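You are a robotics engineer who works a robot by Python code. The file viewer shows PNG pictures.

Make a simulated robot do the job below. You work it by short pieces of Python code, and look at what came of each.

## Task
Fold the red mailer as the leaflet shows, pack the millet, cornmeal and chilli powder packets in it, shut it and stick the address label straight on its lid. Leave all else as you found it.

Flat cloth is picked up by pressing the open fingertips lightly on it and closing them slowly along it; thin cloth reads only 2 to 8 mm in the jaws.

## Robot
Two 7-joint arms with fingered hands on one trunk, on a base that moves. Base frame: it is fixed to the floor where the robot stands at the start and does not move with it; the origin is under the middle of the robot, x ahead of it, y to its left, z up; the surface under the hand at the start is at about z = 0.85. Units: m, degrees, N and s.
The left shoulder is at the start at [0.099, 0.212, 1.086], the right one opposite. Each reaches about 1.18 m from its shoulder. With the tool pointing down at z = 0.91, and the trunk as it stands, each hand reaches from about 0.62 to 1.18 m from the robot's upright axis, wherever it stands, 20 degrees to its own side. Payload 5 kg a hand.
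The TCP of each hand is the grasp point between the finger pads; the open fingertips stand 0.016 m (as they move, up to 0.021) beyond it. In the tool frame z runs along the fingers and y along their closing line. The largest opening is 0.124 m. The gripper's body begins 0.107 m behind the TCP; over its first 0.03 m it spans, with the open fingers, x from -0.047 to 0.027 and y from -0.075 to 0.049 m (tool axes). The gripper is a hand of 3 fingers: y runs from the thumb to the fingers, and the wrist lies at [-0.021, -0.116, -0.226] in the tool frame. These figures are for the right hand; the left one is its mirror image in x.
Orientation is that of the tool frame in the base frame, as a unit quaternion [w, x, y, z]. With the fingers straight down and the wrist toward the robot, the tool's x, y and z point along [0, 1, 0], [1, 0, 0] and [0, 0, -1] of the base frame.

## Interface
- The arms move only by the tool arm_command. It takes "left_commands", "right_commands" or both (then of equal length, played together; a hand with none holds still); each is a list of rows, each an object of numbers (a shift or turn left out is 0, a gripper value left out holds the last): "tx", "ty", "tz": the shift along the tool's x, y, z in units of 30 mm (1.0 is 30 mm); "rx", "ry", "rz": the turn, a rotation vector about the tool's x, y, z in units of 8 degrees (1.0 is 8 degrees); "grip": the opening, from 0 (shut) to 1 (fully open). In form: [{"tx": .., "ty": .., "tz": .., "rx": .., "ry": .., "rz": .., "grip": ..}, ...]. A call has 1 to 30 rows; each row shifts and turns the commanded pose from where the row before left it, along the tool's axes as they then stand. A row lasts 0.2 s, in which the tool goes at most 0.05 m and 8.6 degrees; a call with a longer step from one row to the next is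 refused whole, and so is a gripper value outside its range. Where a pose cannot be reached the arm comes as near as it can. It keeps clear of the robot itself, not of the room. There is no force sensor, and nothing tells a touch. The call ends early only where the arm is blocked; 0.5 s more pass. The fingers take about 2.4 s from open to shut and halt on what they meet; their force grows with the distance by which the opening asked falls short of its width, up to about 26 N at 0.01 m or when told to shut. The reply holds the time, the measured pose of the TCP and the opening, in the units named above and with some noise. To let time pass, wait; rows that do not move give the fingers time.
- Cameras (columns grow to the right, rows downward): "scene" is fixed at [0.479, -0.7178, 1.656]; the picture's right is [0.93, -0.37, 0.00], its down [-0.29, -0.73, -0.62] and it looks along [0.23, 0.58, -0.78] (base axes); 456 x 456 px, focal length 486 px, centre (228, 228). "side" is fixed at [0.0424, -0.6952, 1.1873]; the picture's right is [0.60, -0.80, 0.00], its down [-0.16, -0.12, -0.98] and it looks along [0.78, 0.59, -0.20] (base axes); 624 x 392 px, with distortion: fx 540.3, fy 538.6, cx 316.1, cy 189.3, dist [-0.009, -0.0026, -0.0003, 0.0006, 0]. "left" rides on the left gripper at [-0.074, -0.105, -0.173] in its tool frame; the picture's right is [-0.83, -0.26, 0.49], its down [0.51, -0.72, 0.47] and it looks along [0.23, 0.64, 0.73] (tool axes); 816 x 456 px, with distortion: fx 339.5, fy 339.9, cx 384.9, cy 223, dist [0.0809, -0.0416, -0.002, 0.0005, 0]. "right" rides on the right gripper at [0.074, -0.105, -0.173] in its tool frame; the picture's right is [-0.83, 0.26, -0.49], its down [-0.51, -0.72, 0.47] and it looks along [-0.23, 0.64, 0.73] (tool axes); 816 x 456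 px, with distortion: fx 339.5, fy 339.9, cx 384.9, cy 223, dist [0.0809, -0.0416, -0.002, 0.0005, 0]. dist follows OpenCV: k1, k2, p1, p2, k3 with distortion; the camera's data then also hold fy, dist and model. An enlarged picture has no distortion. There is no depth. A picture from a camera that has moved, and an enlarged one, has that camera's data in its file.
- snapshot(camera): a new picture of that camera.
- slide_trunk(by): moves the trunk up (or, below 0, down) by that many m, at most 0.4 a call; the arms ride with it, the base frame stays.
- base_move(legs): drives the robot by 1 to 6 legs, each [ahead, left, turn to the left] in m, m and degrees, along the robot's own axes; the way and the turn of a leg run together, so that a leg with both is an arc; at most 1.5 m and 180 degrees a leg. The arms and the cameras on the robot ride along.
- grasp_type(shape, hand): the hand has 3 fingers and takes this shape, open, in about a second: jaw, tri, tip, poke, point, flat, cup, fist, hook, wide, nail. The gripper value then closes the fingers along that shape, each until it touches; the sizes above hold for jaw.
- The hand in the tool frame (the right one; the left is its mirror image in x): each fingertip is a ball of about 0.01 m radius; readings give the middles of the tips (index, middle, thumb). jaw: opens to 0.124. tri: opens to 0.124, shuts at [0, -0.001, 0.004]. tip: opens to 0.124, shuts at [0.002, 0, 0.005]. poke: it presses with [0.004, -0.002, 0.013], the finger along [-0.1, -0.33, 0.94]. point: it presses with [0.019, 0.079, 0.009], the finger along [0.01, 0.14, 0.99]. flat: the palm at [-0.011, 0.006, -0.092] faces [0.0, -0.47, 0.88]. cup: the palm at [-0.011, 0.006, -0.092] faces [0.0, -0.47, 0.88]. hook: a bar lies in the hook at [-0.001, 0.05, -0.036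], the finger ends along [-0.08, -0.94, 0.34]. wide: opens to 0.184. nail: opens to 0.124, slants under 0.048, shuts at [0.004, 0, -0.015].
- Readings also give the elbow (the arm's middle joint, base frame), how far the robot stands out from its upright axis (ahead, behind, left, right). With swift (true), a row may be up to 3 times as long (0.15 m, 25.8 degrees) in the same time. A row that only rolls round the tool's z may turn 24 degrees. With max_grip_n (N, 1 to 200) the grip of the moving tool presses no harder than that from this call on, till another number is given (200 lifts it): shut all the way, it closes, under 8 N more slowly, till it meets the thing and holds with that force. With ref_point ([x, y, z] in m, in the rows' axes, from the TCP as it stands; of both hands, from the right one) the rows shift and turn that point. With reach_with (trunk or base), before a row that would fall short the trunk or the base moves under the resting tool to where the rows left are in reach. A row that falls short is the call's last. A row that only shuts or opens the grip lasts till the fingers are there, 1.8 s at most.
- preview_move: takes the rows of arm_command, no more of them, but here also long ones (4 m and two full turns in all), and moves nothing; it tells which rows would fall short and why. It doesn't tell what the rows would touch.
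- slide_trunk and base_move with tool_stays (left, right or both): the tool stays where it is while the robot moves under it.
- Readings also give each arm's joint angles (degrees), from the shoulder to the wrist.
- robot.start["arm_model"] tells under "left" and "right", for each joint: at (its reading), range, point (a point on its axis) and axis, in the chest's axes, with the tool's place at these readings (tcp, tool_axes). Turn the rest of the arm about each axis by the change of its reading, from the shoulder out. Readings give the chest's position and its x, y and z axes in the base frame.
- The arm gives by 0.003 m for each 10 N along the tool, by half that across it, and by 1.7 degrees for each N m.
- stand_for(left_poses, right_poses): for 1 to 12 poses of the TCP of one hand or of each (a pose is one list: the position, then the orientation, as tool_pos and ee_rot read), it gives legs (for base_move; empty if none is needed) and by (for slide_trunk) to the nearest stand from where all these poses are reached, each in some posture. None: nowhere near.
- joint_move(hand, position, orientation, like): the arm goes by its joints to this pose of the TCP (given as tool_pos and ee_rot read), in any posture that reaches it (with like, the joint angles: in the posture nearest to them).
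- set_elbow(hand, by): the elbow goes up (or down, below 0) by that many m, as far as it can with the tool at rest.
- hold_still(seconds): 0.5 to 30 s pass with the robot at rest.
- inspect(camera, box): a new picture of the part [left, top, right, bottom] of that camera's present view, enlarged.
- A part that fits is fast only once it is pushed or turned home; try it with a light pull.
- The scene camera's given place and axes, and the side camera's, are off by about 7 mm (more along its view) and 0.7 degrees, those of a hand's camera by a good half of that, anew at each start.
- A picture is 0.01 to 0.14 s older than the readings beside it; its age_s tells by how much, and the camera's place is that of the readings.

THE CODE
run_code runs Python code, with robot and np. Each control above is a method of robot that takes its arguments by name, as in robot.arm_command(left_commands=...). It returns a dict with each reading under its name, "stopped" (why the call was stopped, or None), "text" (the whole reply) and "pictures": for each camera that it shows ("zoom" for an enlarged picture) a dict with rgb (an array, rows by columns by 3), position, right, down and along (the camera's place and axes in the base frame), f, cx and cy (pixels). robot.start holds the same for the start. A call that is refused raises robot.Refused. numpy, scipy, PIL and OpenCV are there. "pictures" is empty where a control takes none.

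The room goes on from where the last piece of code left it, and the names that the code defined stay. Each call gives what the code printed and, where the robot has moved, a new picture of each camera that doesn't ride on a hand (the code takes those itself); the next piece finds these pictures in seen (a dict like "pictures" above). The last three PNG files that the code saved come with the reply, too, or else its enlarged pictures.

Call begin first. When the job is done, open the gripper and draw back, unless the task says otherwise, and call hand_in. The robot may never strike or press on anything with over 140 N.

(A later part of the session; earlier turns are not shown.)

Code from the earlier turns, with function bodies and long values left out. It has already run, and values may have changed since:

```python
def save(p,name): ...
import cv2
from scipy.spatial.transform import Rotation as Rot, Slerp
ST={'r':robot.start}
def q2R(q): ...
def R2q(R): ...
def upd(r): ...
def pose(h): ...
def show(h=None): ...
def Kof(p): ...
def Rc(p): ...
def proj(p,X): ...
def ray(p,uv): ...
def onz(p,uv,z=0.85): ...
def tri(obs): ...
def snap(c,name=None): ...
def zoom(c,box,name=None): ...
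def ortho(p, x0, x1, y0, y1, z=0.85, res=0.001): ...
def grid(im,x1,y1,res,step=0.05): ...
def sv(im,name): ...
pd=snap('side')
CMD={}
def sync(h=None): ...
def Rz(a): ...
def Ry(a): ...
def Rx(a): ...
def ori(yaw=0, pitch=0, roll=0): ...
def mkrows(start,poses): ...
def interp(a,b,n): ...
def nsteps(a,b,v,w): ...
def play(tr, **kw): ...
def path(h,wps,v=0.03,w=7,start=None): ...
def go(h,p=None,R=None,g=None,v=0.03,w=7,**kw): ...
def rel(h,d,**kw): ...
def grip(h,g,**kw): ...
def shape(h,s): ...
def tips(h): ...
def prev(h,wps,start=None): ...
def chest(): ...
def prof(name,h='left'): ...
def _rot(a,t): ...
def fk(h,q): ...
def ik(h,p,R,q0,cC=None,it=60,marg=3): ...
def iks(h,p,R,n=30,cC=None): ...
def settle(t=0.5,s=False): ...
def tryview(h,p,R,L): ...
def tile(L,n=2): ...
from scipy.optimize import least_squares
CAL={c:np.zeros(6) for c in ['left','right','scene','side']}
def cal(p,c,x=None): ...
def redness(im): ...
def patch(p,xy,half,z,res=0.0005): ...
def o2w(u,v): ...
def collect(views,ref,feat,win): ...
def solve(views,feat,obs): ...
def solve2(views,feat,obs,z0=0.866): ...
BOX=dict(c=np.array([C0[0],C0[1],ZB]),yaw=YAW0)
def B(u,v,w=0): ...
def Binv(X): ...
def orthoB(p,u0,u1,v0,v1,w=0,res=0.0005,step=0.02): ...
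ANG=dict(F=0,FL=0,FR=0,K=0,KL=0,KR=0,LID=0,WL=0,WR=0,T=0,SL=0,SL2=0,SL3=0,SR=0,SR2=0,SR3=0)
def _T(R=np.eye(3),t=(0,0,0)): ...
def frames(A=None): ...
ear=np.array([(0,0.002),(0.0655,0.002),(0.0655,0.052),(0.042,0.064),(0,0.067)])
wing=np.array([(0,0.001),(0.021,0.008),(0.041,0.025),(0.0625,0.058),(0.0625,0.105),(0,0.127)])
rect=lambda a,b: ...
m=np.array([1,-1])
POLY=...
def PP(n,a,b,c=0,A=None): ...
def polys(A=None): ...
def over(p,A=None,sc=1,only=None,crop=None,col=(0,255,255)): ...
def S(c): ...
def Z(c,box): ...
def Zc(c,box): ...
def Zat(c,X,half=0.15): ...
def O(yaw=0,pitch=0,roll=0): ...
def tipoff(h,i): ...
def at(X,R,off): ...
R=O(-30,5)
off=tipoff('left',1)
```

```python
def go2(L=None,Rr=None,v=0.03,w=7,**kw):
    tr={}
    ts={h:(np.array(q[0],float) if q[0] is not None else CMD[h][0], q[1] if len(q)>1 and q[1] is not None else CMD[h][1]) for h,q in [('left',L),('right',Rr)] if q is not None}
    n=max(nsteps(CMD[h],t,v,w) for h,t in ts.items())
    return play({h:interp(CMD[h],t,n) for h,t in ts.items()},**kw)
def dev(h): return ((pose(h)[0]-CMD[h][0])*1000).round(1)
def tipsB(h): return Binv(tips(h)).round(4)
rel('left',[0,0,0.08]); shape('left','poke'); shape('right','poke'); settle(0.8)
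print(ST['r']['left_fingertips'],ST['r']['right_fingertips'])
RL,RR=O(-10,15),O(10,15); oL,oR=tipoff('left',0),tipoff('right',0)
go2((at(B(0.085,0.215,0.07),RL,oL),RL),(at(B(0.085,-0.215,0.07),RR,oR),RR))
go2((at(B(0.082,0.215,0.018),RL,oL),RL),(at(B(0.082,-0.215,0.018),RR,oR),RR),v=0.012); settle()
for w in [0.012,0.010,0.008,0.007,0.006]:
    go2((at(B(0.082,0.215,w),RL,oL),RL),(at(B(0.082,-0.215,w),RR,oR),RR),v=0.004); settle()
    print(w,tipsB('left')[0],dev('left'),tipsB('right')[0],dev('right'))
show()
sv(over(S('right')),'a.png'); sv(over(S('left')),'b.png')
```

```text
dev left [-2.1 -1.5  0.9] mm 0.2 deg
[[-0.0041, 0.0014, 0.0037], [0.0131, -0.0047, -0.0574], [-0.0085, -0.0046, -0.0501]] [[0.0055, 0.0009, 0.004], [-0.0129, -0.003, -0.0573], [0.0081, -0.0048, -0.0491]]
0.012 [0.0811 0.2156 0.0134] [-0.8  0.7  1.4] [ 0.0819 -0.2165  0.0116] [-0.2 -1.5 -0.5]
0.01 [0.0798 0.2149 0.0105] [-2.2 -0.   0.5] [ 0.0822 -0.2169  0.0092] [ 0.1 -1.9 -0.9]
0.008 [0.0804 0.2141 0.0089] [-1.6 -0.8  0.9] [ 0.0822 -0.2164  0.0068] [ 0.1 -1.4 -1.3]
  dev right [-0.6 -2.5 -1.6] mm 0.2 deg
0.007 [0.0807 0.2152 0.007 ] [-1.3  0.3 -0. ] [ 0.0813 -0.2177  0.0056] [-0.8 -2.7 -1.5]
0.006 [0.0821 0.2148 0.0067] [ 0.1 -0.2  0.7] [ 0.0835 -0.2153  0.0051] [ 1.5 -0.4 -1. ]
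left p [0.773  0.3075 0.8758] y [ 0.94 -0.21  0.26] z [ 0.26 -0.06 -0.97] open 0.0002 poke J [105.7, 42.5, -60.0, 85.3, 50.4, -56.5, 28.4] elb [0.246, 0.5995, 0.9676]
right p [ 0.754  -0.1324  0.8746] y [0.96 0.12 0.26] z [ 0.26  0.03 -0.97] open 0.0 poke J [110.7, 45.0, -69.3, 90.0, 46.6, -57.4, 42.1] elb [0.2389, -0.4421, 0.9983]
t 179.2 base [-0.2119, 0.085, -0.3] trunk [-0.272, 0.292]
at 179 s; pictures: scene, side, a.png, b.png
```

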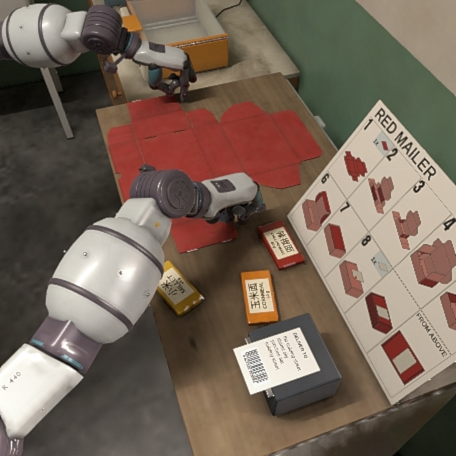

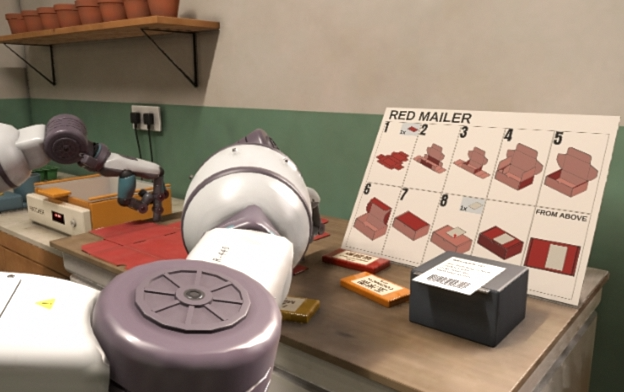

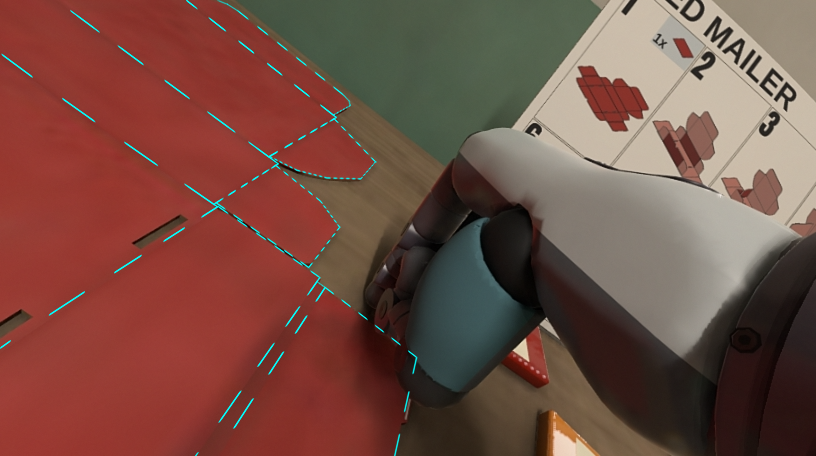

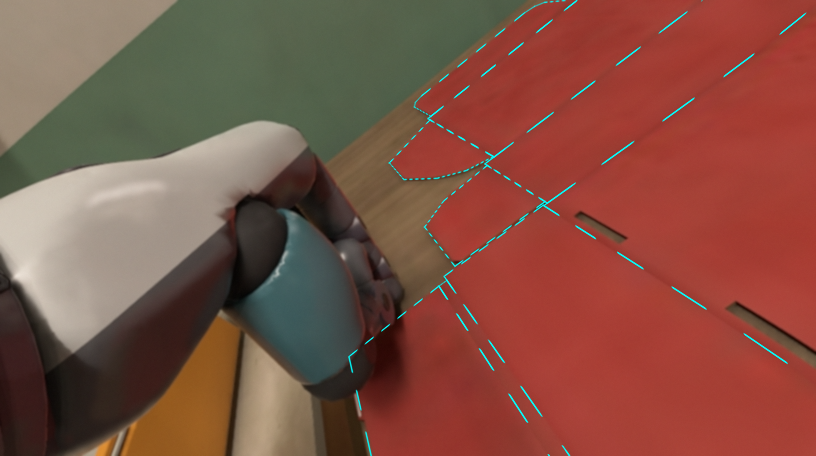

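```python
for w in [0.005,0.004,0.003]:
    go2((at(B(0.082,0.215,w),RL,oL),RL),(at(B(0.082,-0.215,w),RR,oR),RR),v=0.004); settle()
    print(w,tipsB('left')[0],dev('left'),tipoff('left',0),tipsB('right')[0],dev('right'),tipoff('right',0))
for u in [0.07,0.06,0.046]:
    go2((at(B(u,0.215,0.004),RL,oL),RL),(at(B(u,-0.215,0.004),RR,oR),RR),v=0.003); settle()
    print(u,tipsB('left')[0],dev('left'),tipoff('left',0),tipsB('right')[0],dev('right'),tipoff('right',0))
sv(over(S('right')),'a.png'); sv(over(S('left')),'b.png')
```

```text
0.005 [0.0809 0.2152 0.0061] [-1.1  0.3  1.1] [-0.0041  0.0014  0.0037] [ 0.0823 -0.2173  0.005 ] [-0.5 -1.2  0. ] [0.0043 0.0014 0.0042]
  dev left [0.4 1.  2.4] mm 0.1 deg
  dev right [-0.3 -3.1  0.4] mm 0.3 deg
0.004 [0.0821 0.2158 0.006 ] [0.3 0.9 2.1] [-0.0042  0.0013  0.0037] [ 0.0823 -0.2176  0.0046] [-0.9 -0.7  0.8] [0.0035 0.0016 0.0045]
  dev left [-0.   0.9  2.9] mm 0.4 deg
  dev right [-0.2 -3.1  2.7] mm 0.3 deg
0.003 [0.0821 0.2163 0.0052] [-0.1  0.9  3. ] [-0.0036  0.0014  0.0045] [ 0.0827 -0.22    0.0054] [-0.6 -3.1  2.6] [0.0035 0.0016 0.0045]
0.07 [0.0685 0.215  0.0048] [-0.5  0.3  0.8] [-0.0045  0.0006  0.0034] [ 0.0696 -0.2153  0.0049] [0.5 0.  1.3] [ 0.0053 -0.0001  0.0042]
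0.06 [0.0581 0.2144 0.0042] [-1.7 -1.2  0.8] [-0.0035  0.0009  0.0041] [ 0.0614 -0.2173  0.005 ] [ 1.1 -1.3  0.8] [0.0044 0.001  0.0039]
0.046 [0.0455 0.2159 0.0047] [-1.8  0.4  1.1] [-0.0033  0.0024  0.0044] [ 0.0481 -0.2184  0.0053] [ 0.3 -1.9  1.2] [0.0038 0.0022 0.0043]
at 188 s; pictures: scene, side, a.png, b.png
```

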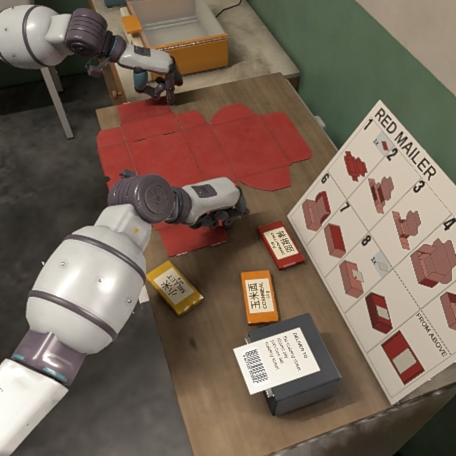

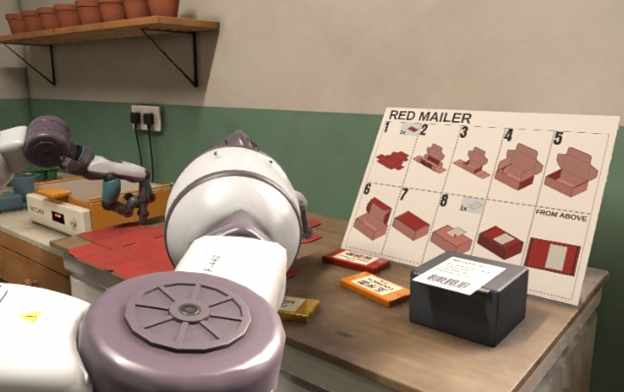

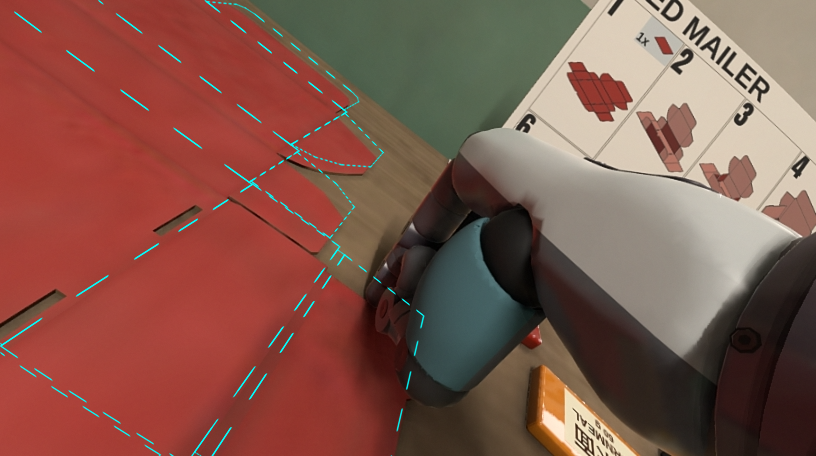

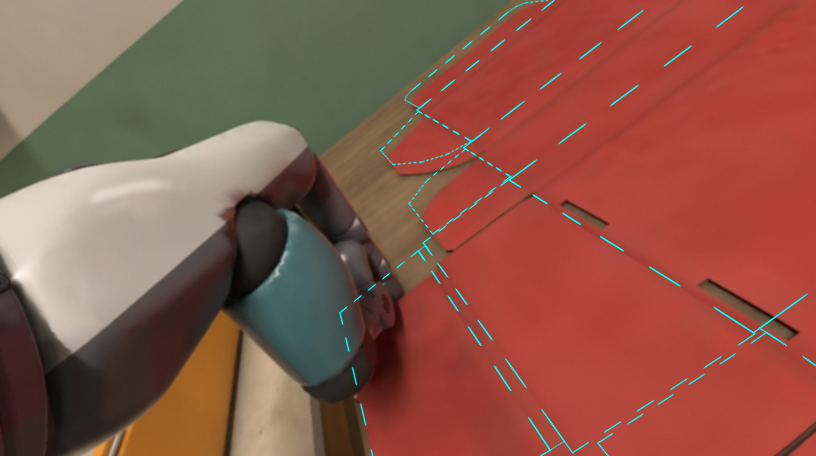

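```python
from scipy.optimize import minimize
from scipy.ndimage import map_coordinates, gaussian_filter
SL=np.array([(0.036,0.1015),(-0.036,0.1015),(0.036,-0.1015),(-0.036,-0.1015)])
def findslots(p,win=0.03,thr=0.75):
    res=0.0005; out=[]
    T=np.ones((90,30),np.float32); T[17:73,11:20]=0; T=cv2.GaussianBlur(T,(0,0),1.2)
    for k,(u,v) in enumerate(SL):
        im=orthoB(p,u-0.0225-win,u+0.0225+win,v-0.0075-win,v+0.0075+win,0,res,None)
        rr=cv2.GaussianBlur(im[...,0].astype(np.float32)-im[...,1],(0,0),0.8)
        m=cv2.matchTemplate(rr,T,cv2.TM_CCOEFF_NORMED); _,mx,_,loc=cv2.minMaxLoc(m)
        if mx>thr: out.append((k,np.array([u+win-loc[1]*res,v+win-loc[0]*res]),mx))
    return out
def locate(ps,win=0.03,thr=0.75,apply=True):
    o=[a for p in ps for a in findslots(p,win,thr)]
    print([(k,(x-SL[k]).round(4).tolist(),round(s,2)) for k,x,s in o])
    if len(set(a[0] for a in o))<2: print('too few'); return
    A=np.array([SL[a[0]] for a in o]);Bm=np.array([a[1] for a in o])
    f=lambda x:(A@Rz(x[2])[:2,:2].T+x[:2]-Bm).ravel()
    s=least_squares(f,np.zeros(3),loss='soft_l1',f_scale=0.001); x=s.x; print('shift',x.round(4),'res',np.abs(s.fun).max().round(4))
    if apply: BOX['c']=B(x[0],x[1]); BOX['yaw']+=x[2]
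    print(BOX)
go2((CMD['left'][0]+[0.004,0,0.01],),(CMD['right'][0]+[0.004,0,0.01],),v=0.005)
go2((CMD['left'][0]+[-0.03,0,0.08],),(CMD['right'][0]+[-0.03,0,0.08],)); settle()
pl_,pr_=S('left'),S('right')
locate([pl_,pr_],0.035)
sv(over(pr_),'a.png'); sv(over(pl_),'b.png')
```

```text
dev right [ 0.5 -2.4 -1.7] mm 0.3 deg
  dev right [-1.  -2.8  1.4] mm 0.3 deg
[(0, [-0.024, -0.0015], 0.97), (1, [-0.0255, -0.0015], 0.98), (2, [-0.031, -0.0225], 0.89), (3, [0.006, 0.0255], 1.0), (0, [-0.0055, 0.021], 0.94), (2, [-0.024, -0.001], 0.98), (3, [-0.025, -0.0015], 0.98)]
shift [-0.0242 -0.0011 -0.1904] res 0.0305
{'c': array([0.6579, 0.0925, 0.8659]), 'yaw': np.float64(-2.9318096055330263)}
at 192 s; pictures: scene, side, a.png, b.png
```

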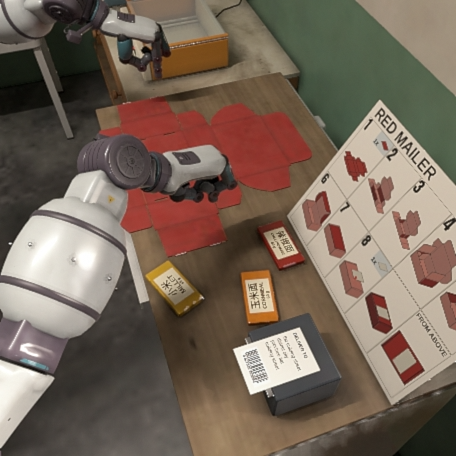

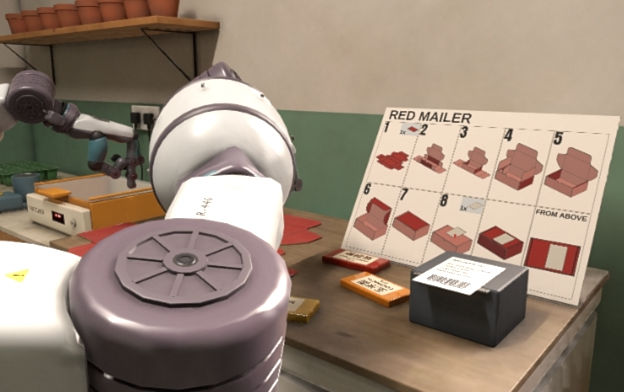

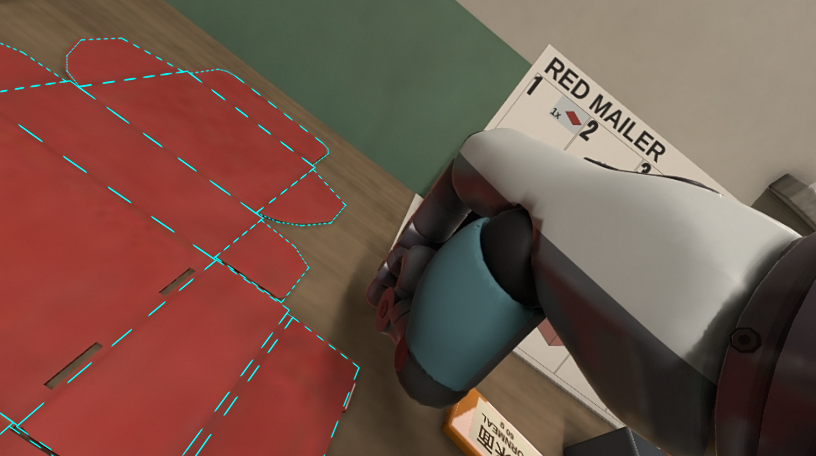

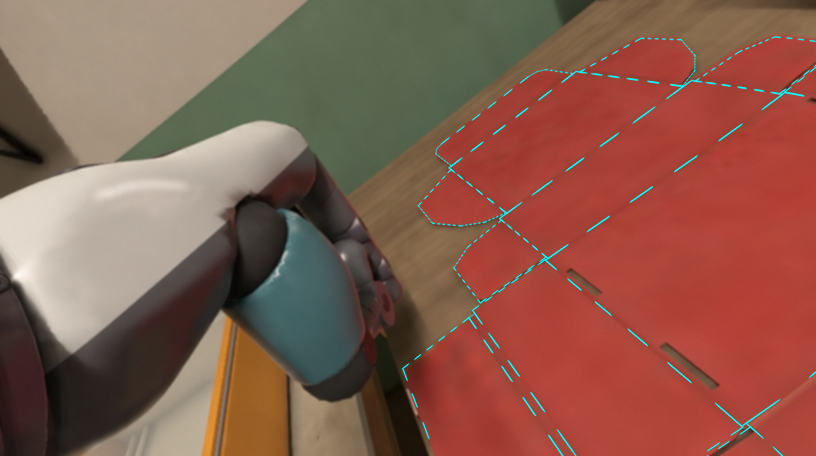

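```python
def findslots(p,win=0.03,thr=0.8):
    res=0.0005; out=[]
    T=np.ones((90,30),np.float32); T[17:73,11:20]=0; T=cv2.GaussianBlur(T,(0,0),1.2)
    for k,(u,v) in enumerate(SL):
        im=orthoB(p,u-0.0225-win,u+0.0225+win,v-0.0075-win,v+0.0075+win,0,res,None)
        rr=cv2.GaussianBlur(im[...,0].astype(np.float32)-im[...,1],(0,0),0.8)
        m=cv2.matchTemplate(rr,T,cv2.TM_CCOEFF_NORMED)
        bad=cv2.matchTemplate((im.astype(int).sum(2)==0).astype(np.float32),np.ones_like(T),cv2.TM_CCORR)>0.5
        sd=cv2.matchTemplate(rr,np.ones_like(T)/T.size,cv2.TM_CCORR)<20
        m[bad|sd]=0; _,mx,_,loc=cv2.minMaxLoc(m)
        if mx>thr: out.append((k,np.array([u+win-loc[1]*res,v+win-loc[0]*res]),mx))
    return out
locate([pl_,pr_],0.01)
def trim(h,k=0.7):
    p,R=pose(h); CMD[h]=(CMD[h][0]+k*(p-CMD[h][0]), Slerp([0,1],Rot.from_matrix([CMD[h][1],R]))(k).as_matrix())
trim('left');trim('right')
shape('right','point'); shape('left','jaw'); settle(0.8)
oR=tipoff('right',0); print(ST['r']['right_fingertips'])
RR=O(15,38)
def wallpt(th,r,v,off=0.012):
    t=np.radians(th); return B(-0.0695-r*np.cos(t)-off*np.sin(t),v,r*np.sin(t)-off*np.cos(t))
wp=[(at(B(-0.18,-0.03,0.08),RR,oR),RR),(at(B(-0.18,-0.03,-0.025),RR,oR),RR),(at(B(-0.132,-0.03,-0.025),RR,oR),RR)]+[(at(wallpt(a,0.058,-0.03),RR,oR),RR) for a in (30,60,90,120)]
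print(prev('right',wp)); print(prev('left',[(B(0.025,0,0.05),O(-85)),(B(0.025,0,0.012),O(-85))]))
```

```text
[(0, [0.0, 0.0], 0.98), (1, [-0.0015, -0.0005], 0.98), (2, [0.0005, 0.0], 0.97), (3, [-0.0005, -0.0005], 0.98)]
shift [-0.0004 -0.0002  0.2433] res 0.0008
{'c': array([0.6575, 0.0922, 0.8659]), 'yaw': np.float64(-2.6884620988225714)}
[[0.0192, 0.0778, 0.0001], [-0.0137, -0.008, -0.0689], [0.0228, 0.0364, -0.0338]]
right hand would fall short: row 1, 2 (row 1: joint 4 at its end (1 is at the shoulder); short by 0.025 m and 2.0 degrees; another posture of the arm reaches the last pose; with reach_with the robot looks for a place from which the rows are in reach)
right fingertips at the last pose, as now bent (base frame): [[0.606, 0.065, 0.921], [0.504, 0.009, 0.922], [0.553, 0.057, 0.922]]
every row is in reach
left fingertips at the last pose, as now bent (base frame): [[0.677, 0.024, 0.873], [0.7, 0.022, 0.873], [0.679, 0.164, 0.876]]
at 195 s; pictures: scene, side
```

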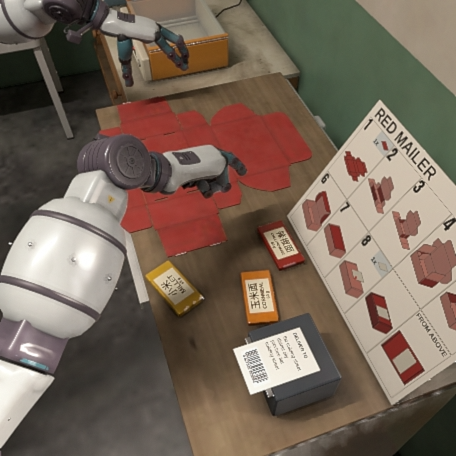

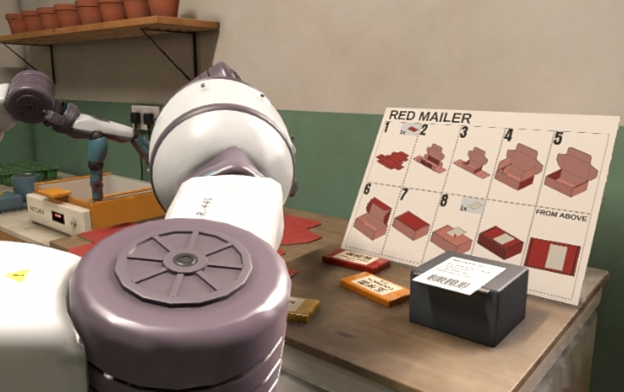

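```python
for yaw,pit in [(30,33),(35,38),(25,28)]:
    RR=O(yaw,pit)
    wp=[(at(B(-0.165,-0.03,0.08),RR,oR),RR),(at(B(-0.165,-0.03,-0.025),RR,oR),RR),(at(B(-0.132,-0.03,-0.025),RR,oR),RR)]+[(at(wallpt(a,0.058,-0.03),RR,oR),RR) for a in (30,60,90,120)]
    print(yaw,pit,prev('right',wp)[:200])
    print(Binv(wp[2][0]+np.array(ST['r']['right_fingertips']+[[-0.021,-0.116,-0.226],[0.074,-0.105,-0.173],[0.02,-0.02,-0.06]])@RR.T))
```

```text
30 33 every row is in reach
right fingertips at the last pose, as now bent (base frame): [[0.606, 0.065, 0.921], [0.523, -0.015, 0.931], [0.557, 0.044, 0.926]]
[[-0.132  -0.03   -0.025 ]
 [-0.2104 -0.1133 -0.0139]
 [-0.1799 -0.0535 -0.0191]
 [-0.3593 -0.2077  0.0591]
 [-0.3738 -0.1063  0.0206]
 [-0.2318 -0.0867 -0.0279]]
35 38 every row is in reach
right fingertips at the last pose, as now bent (base frame): [[0.606, 0.065, 0.921], [0.53, -0.023, 0.922], [0.559, 0.04, 0.922]]
[[-0.132  -0.03   -0.025 ]
 [-0.2033 -0.1201 -0.0235]
 [-0.1779 -0.0577 -0.0238]
 [-0.3481 -0.2304  0.0339]
 [-0.3687 -0.1289 -0.0011]
 [-0.2259 -0.0948 -0.0379]]
25 28 every row is in reach
right fingertips at the last pose, as now bent (base frame): [[0.606, 0.065, 0.921], [0.517, -0.007, 0.941], [0.556, 0.049, 0.931]]
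[[-0.132  -0.03   -0.025 ]
 [-0.2161 -0.1055 -0.0044]
 [-0.1811 -0.0489 -0.0145]
 [-0.3663 -0.1836  0.0837]
 [-0.3751 -0.0829  0.042 ]
 [-0.2362 -0.0777 -0.0178]]
at 197 s; pictures: scene, side
```

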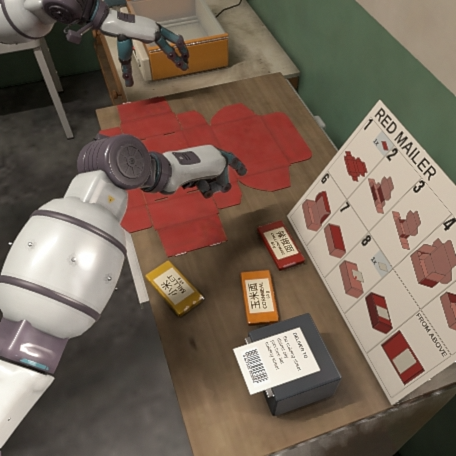

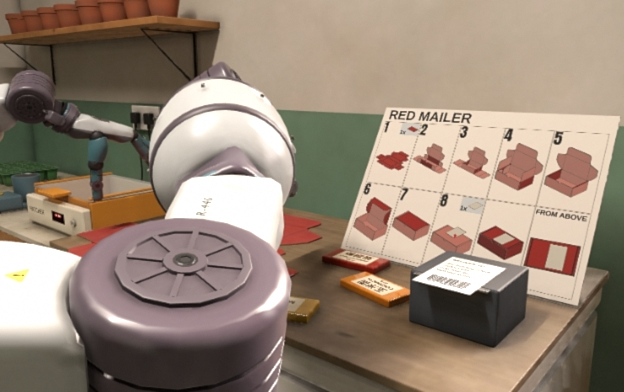

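```python
RR=O(28,33); VV=0.02
go('right',at(B(-0.17,VV-0.02,0.09),RR,oR),RR)
go('left',B(0.025,0,0.06),O(-85)); settle(); trim('left'); trim('right')
go('left',B(0.025,0,0.0105),v=0.01); settle(); print(tipsB('left'),dev('left'))
go('right',at(B(-0.17,VV-0.02,-0.025),RR,oR),v=0.02)
go('right',at(B(-0.133,VV,-0.025),RR,oR),v=0.008); settle(); print(tipsB('right'),dev('right'))
sv(over(S('left')),'a.png')
play({'right':path('right',[(at(B(-0.133,VV,-0.012),RR,oR),RR)]+[(at(wallpt(a,0.058,VV),RR,oR),RR) for a in (10,20,30,45)],v=0.005)}); settle()
print(tipsB('right'),dev('right'),dev('left'))
sv(over(S('left'),dict(F=45)),'b.png'); sv(over(S('right'),dict(F=45)),'c.png')
```

```text
dev right [-0.8 -0.2 -2.5] mm 0.2 deg
  dev left [-0.9  1.5  2.7] mm 0.6 deg
[[ 0.0218 -0.0678  0.0092]
 [ 0.0451 -0.0697  0.0093]
 [ 0.0175  0.0731  0.0098]] [-0.9  1.7  2.3]
[[-0.134   0.0189 -0.0249]
 [-0.2145 -0.0599 -0.0132]
 [-0.1821 -0.0012 -0.0186]] [-0.4  0.5  0.6]
[[-0.1205  0.0195  0.0337]
 [-0.2005 -0.06    0.0458]
 [-0.168  -0.0013  0.0402]] [-0.3  0.3  1.9] [2.2 2.9 8.1]
at 217 s; pictures: scene, side, a.png, b.png, c.png
```

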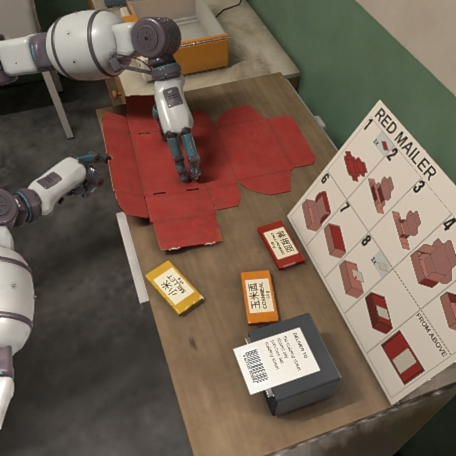

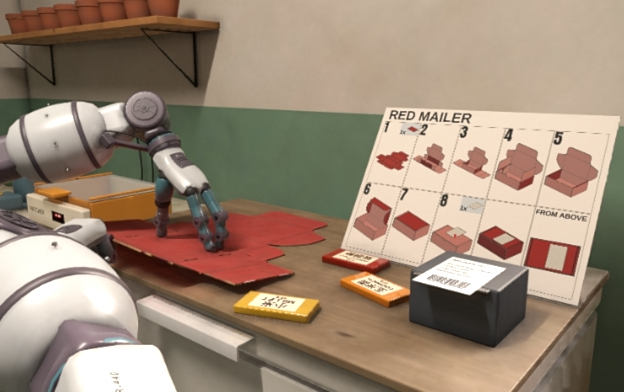

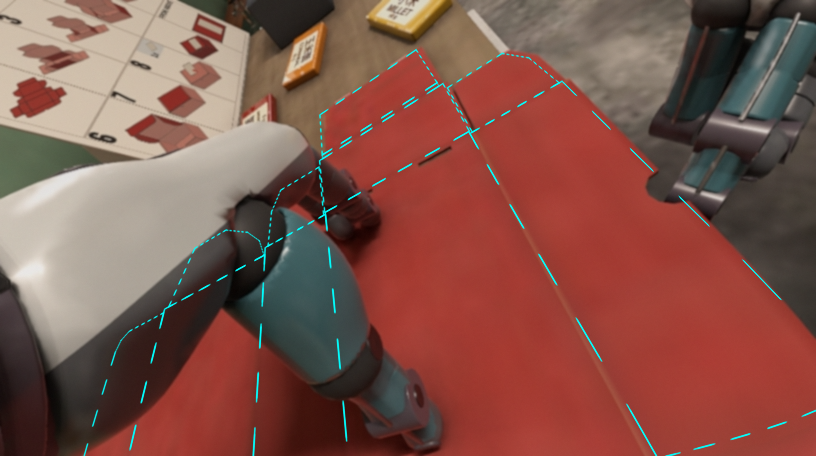

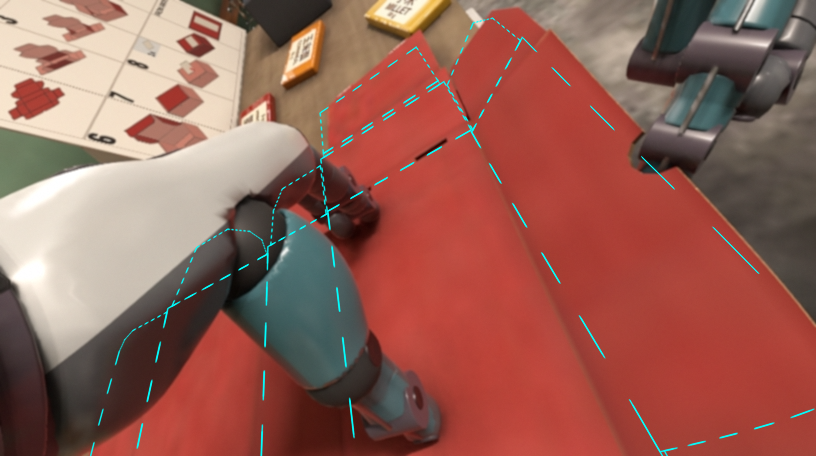

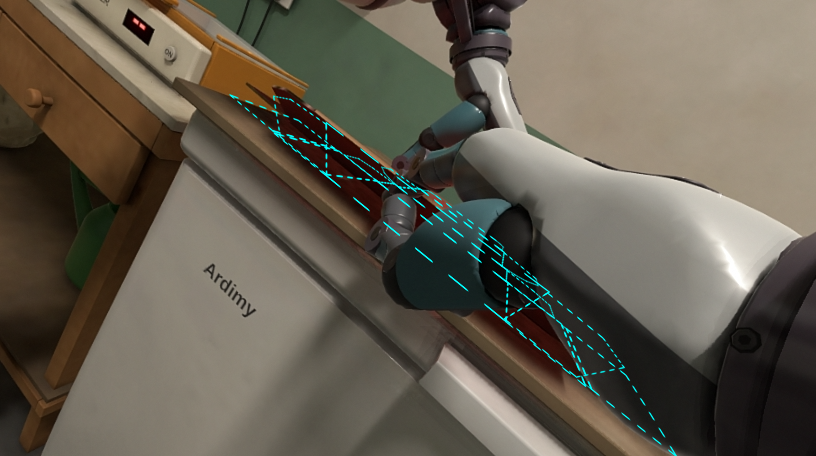

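```python
print(tipsB('left'),ST['r']['left_fingertips'],dev('left')); show()
z=Zc('side',[80,170,340,330]); sv(over(z,dict(F=45),sc=2),'a.png')
z=Zc('scene',[80,80,330,270]); sv(over(z,dict(F=45),sc=2),'b.png')
```

```text
[[ 0.025  -0.0698  0.0144]
 [ 0.0482 -0.067   0.0134]
 [ 0.0203  0.0735  0.0173]] [[-0.0086, 0.0723, 0.004], [0.0148, 0.0716, 0.0051], [-0.0005, -0.0709, 0.0014]] [2.2 2.9 8.1]
left p [0.6847 0.0939 0.8845] y [ 0.04 -1.   -0.  ] z [ 0.01  0.   -1.  ] open 0.1145 jaw J [113.8, 21.4, -61.5, 64.3, 96.3, -81.2, -48.8] elb [0.337, 0.442, 1.0034]
right p [0.4884 0.0728 0.8581] y [0.76 0.36 0.54] z [ 0.49  0.23 -0.84] open 0.1191 point J [96.8, 49.0, -72.5, 133.1, 11.6, -60.8, 66.7] elb [0.1873, -0.4649, 0.9243]
t 216.3 base [-0.2119, 0.085, -0.3] trunk [-0.272, 0.292]
at 220 s; pictures: a.png, b.png
```

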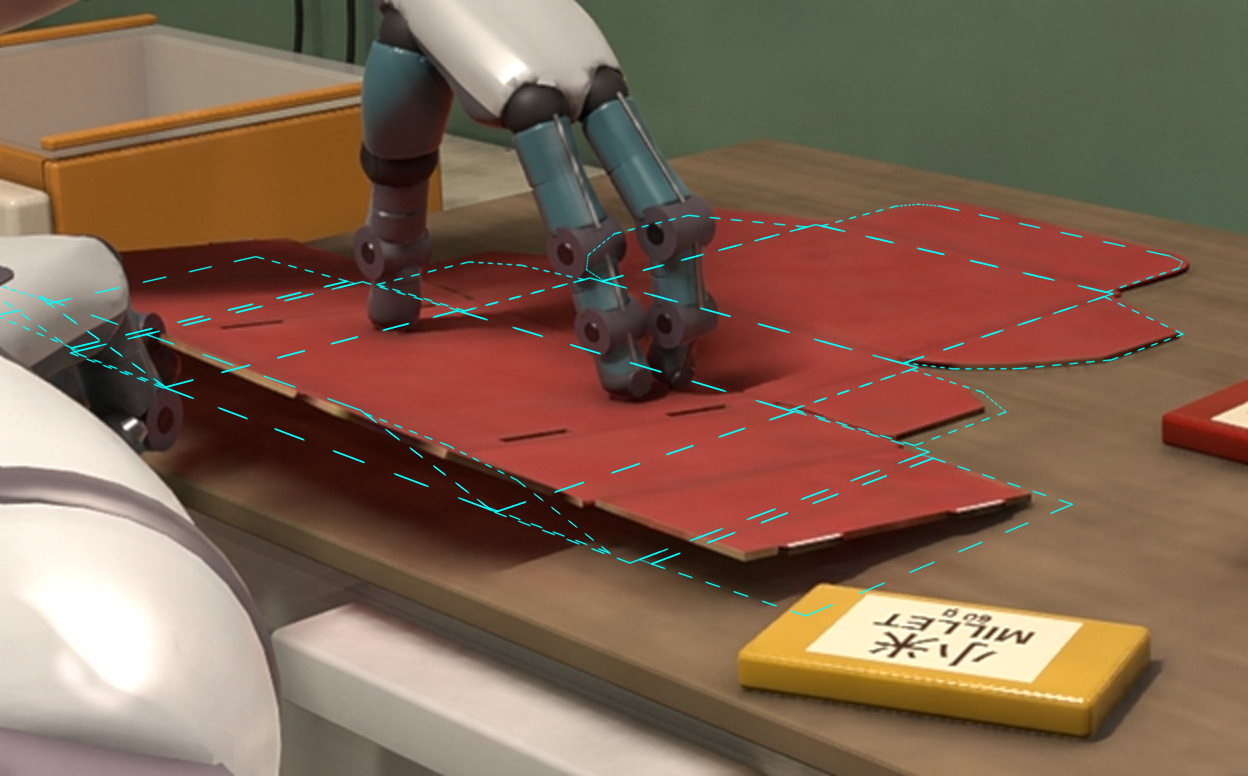

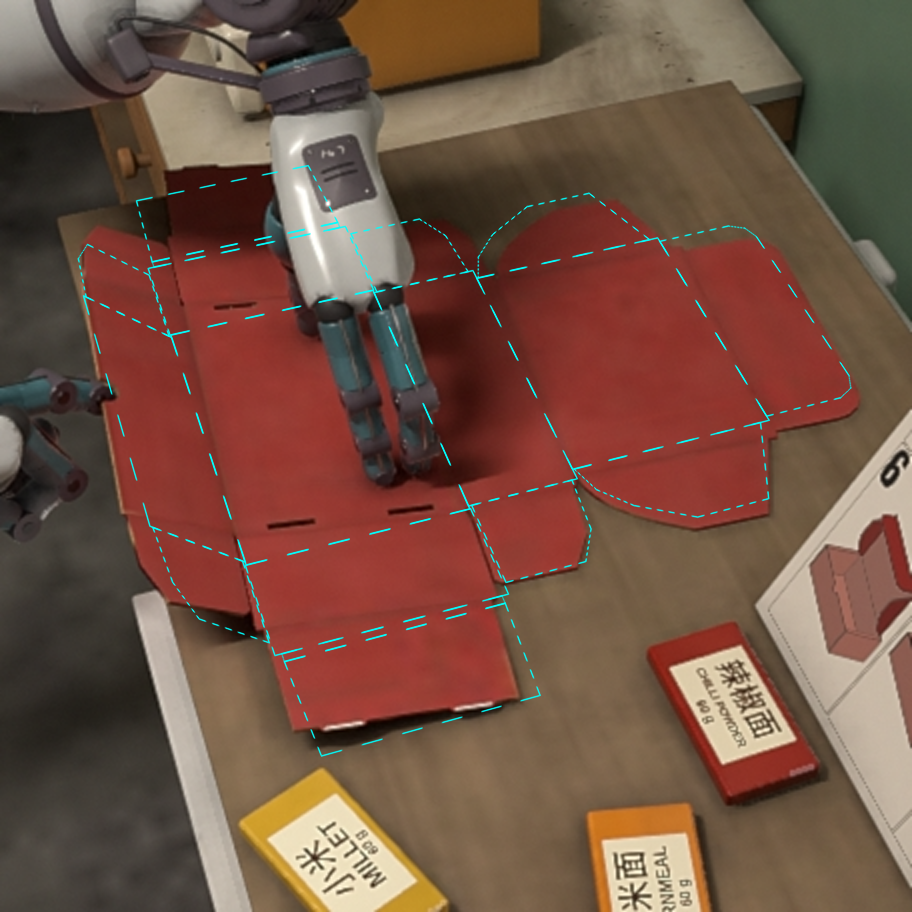

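```python
play({'right':path('right',[(at(wallpt(a,0.060,VV),RR,oR),RR) for a in (30,15,0)]+[(at(B(-0.136,VV,-0.022),RR,oR),RR)],v=0.006)}); settle()
rel('left',[0,0,0.03],v=0.01); settle()
pl_=S('left'); zs=Zc('scene',[80,80,330,270])
locate([pl_,zs],0.02)
z=Zc('side',[80,170,340,330]); sv(over(z,sc=2),'a.png'); sv(over(zs,sc=2),'b.png'); sv(over(pl_),'c.png')
```

```text
dev right [ 2.  -0.1  7.4] mm 1.6 deg
[(3, [-0.004, 0.005], 0.92), (1, [0.0125, 0.0065], 0.86), (2, [-0.002, 0.002], 0.9), (3, [-0.003, 0.007], 0.9)]
shift [ 0.0046  0.0039 -4.2728] res 0.0018
{'c': array([0.6623, 0.0959, 0.8659]), 'yaw': np.float64(-6.961310395702883)}
at 227 s; pictures: scene, side, a.png, b.png, c.png
```

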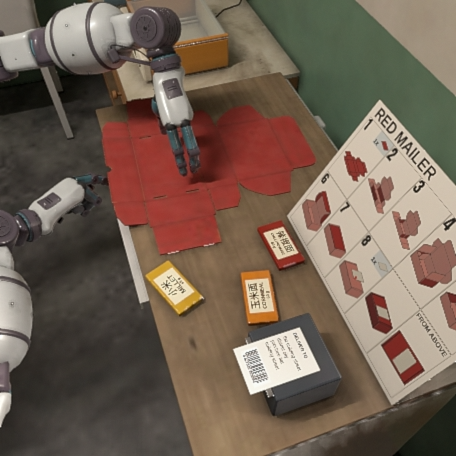

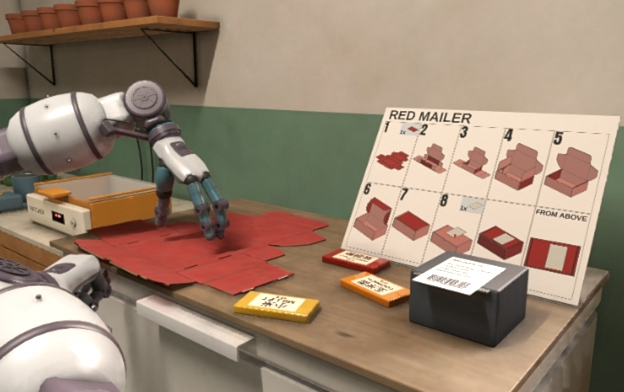

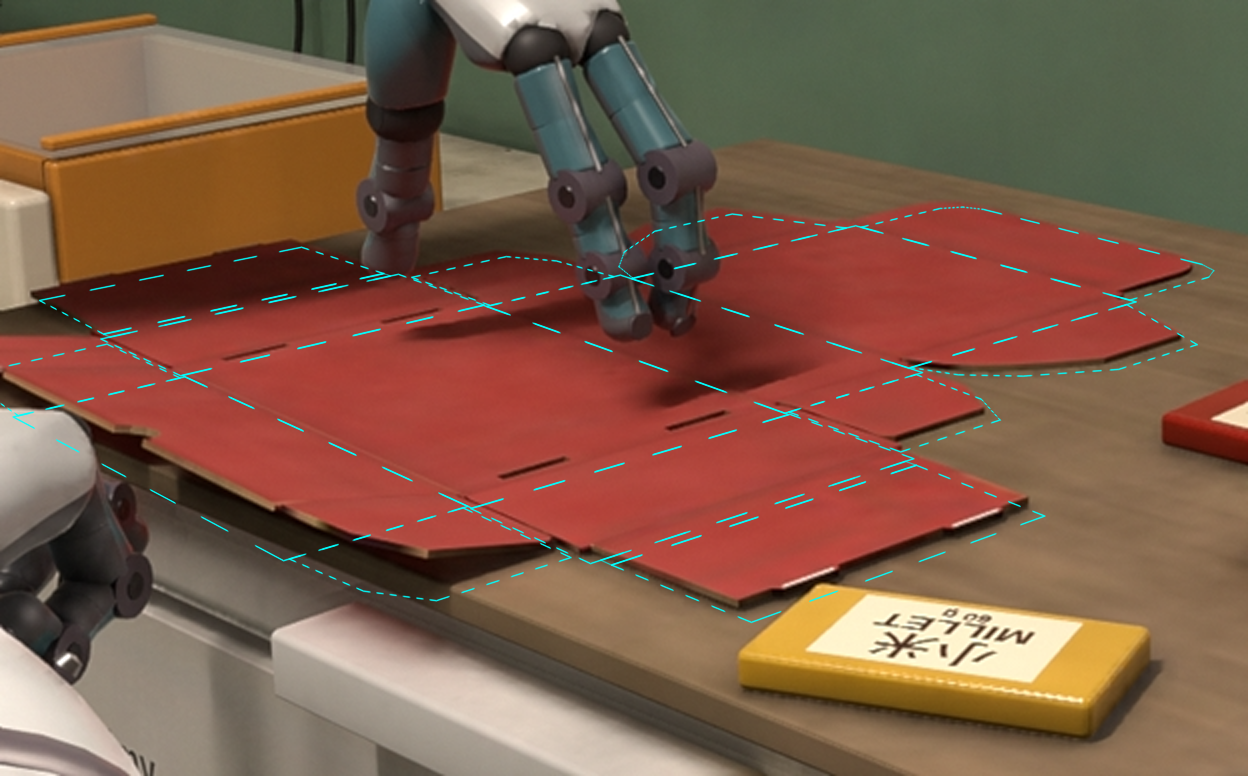

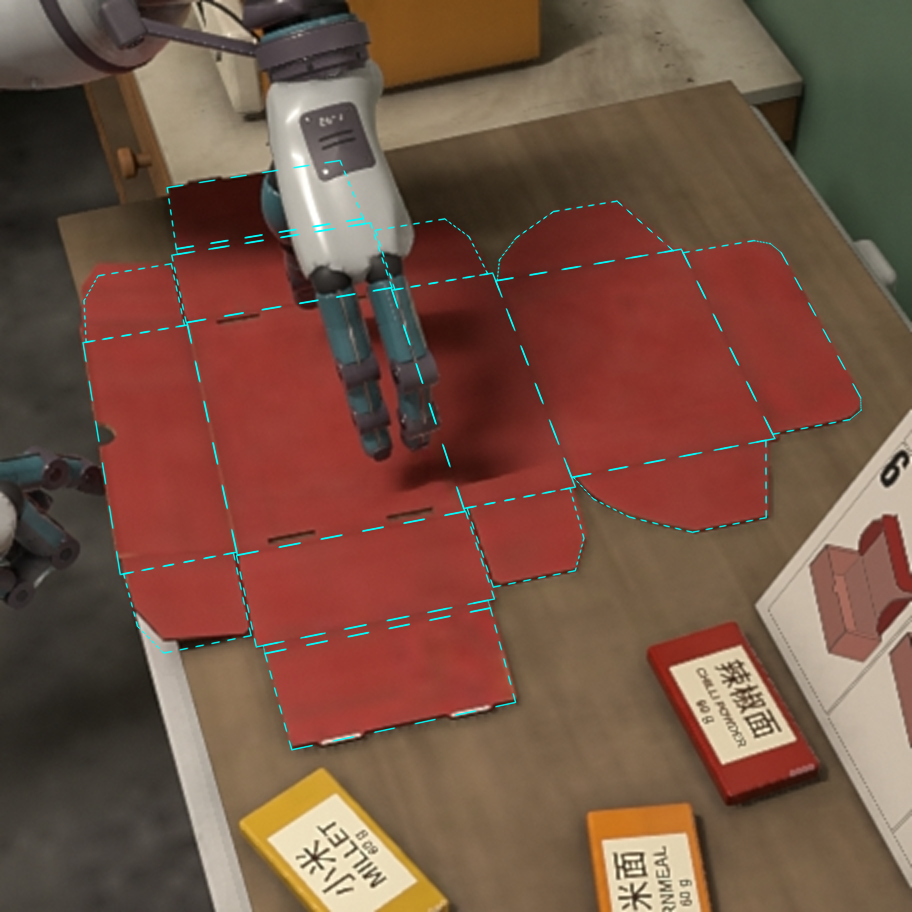

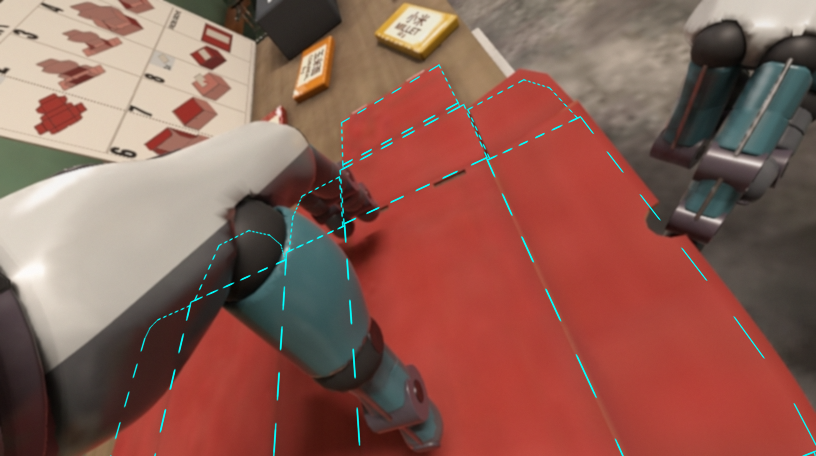

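```python
settle(); print(dev('right'),tipsB('right')); show('right')
pts=[((737,603),(-0.063,-0.255)),((1028,497),(0.063,-0.255)),((984,407),(0.1215,-0.170)),((533,467),(-0.036,-0.1015)),((696,420),(0.036,-0.1015)),((255,351),(-0.036,0.1015)),((411,316),(0.036,0.1015)),((1181,334),(0.245,-0.1585)),((1104,357),(0.198,-0.1585)),((32,292),(-0.063,0.255))]
rays=ray(z,[(np.array(a[0])+0.5)/2-0.5 for a in pts]); uvf=proj(pd,np.array(pd['position'])+rays); X=np.array([B(*a[1]) for a in pts])
f=lambda x:np.r_[(proj(cal(pd,'side',x),X)-uvf).ravel()/0.5,x[:3]/0.005,x[3:]/0.008]
s=least_squares(f,np.zeros(6),x_scale=0.001); print(s.x,s.fun.round(1)); CAL['side']=s.x
z=Zc('side',[60,170,340,340]); sv(over(z,dict(F=12),sc=2),'a.png'); sv(over(S('right'),dict(F=12)),'b.png')
```

```text
[0.8 1.  1.4] [[-0.1409  0.0066 -0.0203]
 [-0.2158 -0.0795 -0.0094]
 [-0.1867 -0.0176 -0.0151]]
right p [0.4726 0.0743 0.803 ] y [0.76 0.36 0.54] z [ 0.49  0.23 -0.84] open 0.0001 point J [90.3, 49.1, -73.9, 133.0, 3.0, -59.2, 69.0] elb [0.167, -0.4655, 0.8897]
t 227.6 base [-0.2119, 0.085, -0.3] trunk [-0.272, 0.292]
[ 0.0042  0.0059 -0.0071 -0.0017 -0.0021 -0.0027] [-0.2  0.4  0.2  1.2  0.4 -0.1  0.1 -0.2  0.  -0.3  0.3 -0.2  0.1 -0.6  0.2 -0.6 -0.3  0.  -0.7  0.4  0.8  1.2 -1.4 -0.2 -0.3 -0.3]
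at 228 s; pictures: scene, side, a.png, b.png
```

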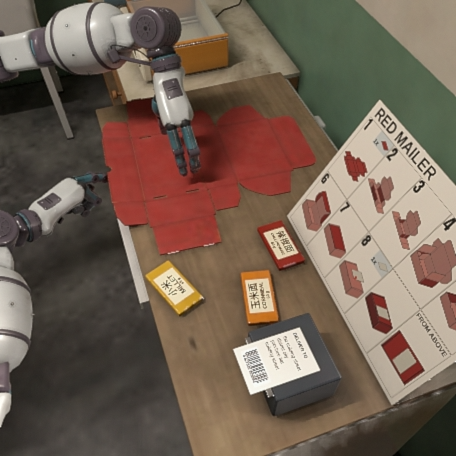

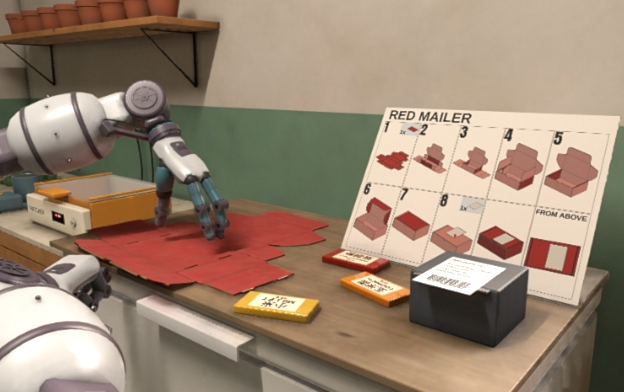

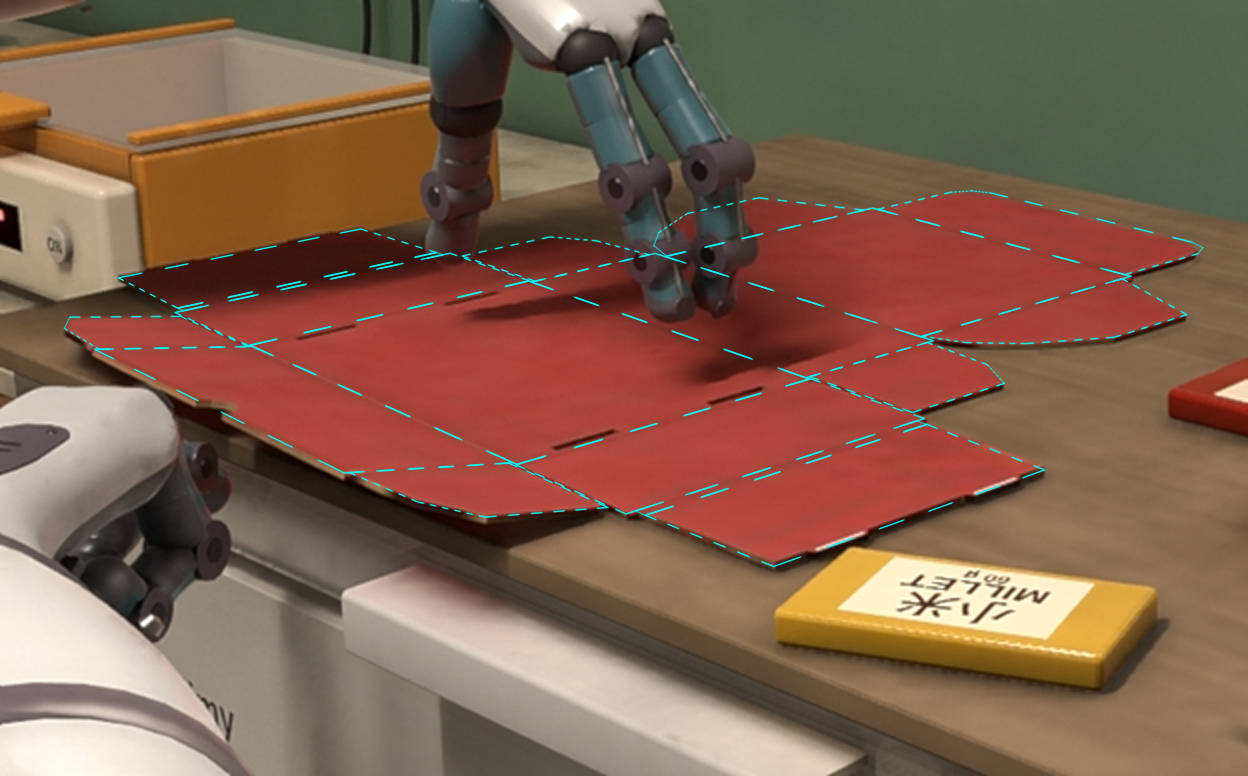

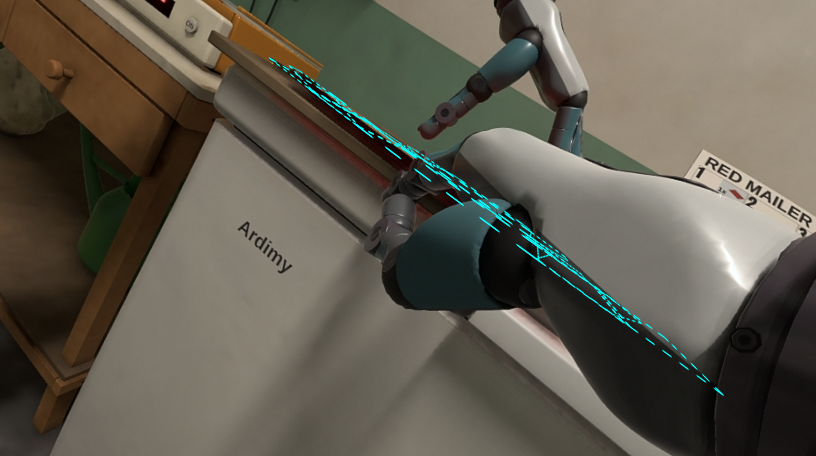

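```python
go('left',B(-0.036,0,0.035),O(-85)); settle(); trim('left')
go('left',B(-0.036,0,0.0085),v=0.008); settle(); print(tipsB('left'),dev('left'))
VV=0.016
go('right',at(B(-0.141,VV,-0.005),RR,oR),v=0.006)
for seq in [(15,30,45),(55,65,75,85)]:
    play({'right':path('right',[(at(wallpt(a,0.056,VV),RR,oR),RR) for a in seq],v=0.004)}); settle()
    print(tipsB('right')[0],tipoff('right',0),dev('right'),dev('left'))
    z=Zc('side',[60,170,340,340]); sv(over(z,dict(F=seq[-1]),sc=2),'a%d.png'%seq[-1])
sv(over(S('left'),dict(F=85)),'b.png')
```

```text
dev left [ 0.8 -0.5  5.5] mm 0.8 deg
[[-0.0377 -0.0714  0.0121]
 [-0.014  -0.0694  0.0107]
 [-0.0419  0.0719  0.0111]] [ 0.8 -0.3  5.7]
  dev right [2.1 0.5 1.3] mm 0.2 deg
[-0.1177  0.0139  0.0324] [ 0.0188  0.078  -0.0003] [-0.3 -1.7  0.6] [ 1.8 -0.4  5.1]
  dev right [ 3.2 -1.2  0.9] mm 0.1 deg
[-0.0852  0.0147  0.0565] [0.0183 0.077  0.0002] [ 1.2 -0.3  2.2] [ 1.1 -0.   4.2]
at 241 s; pictures: scene, side, a45.png, a85.png, b.png
```

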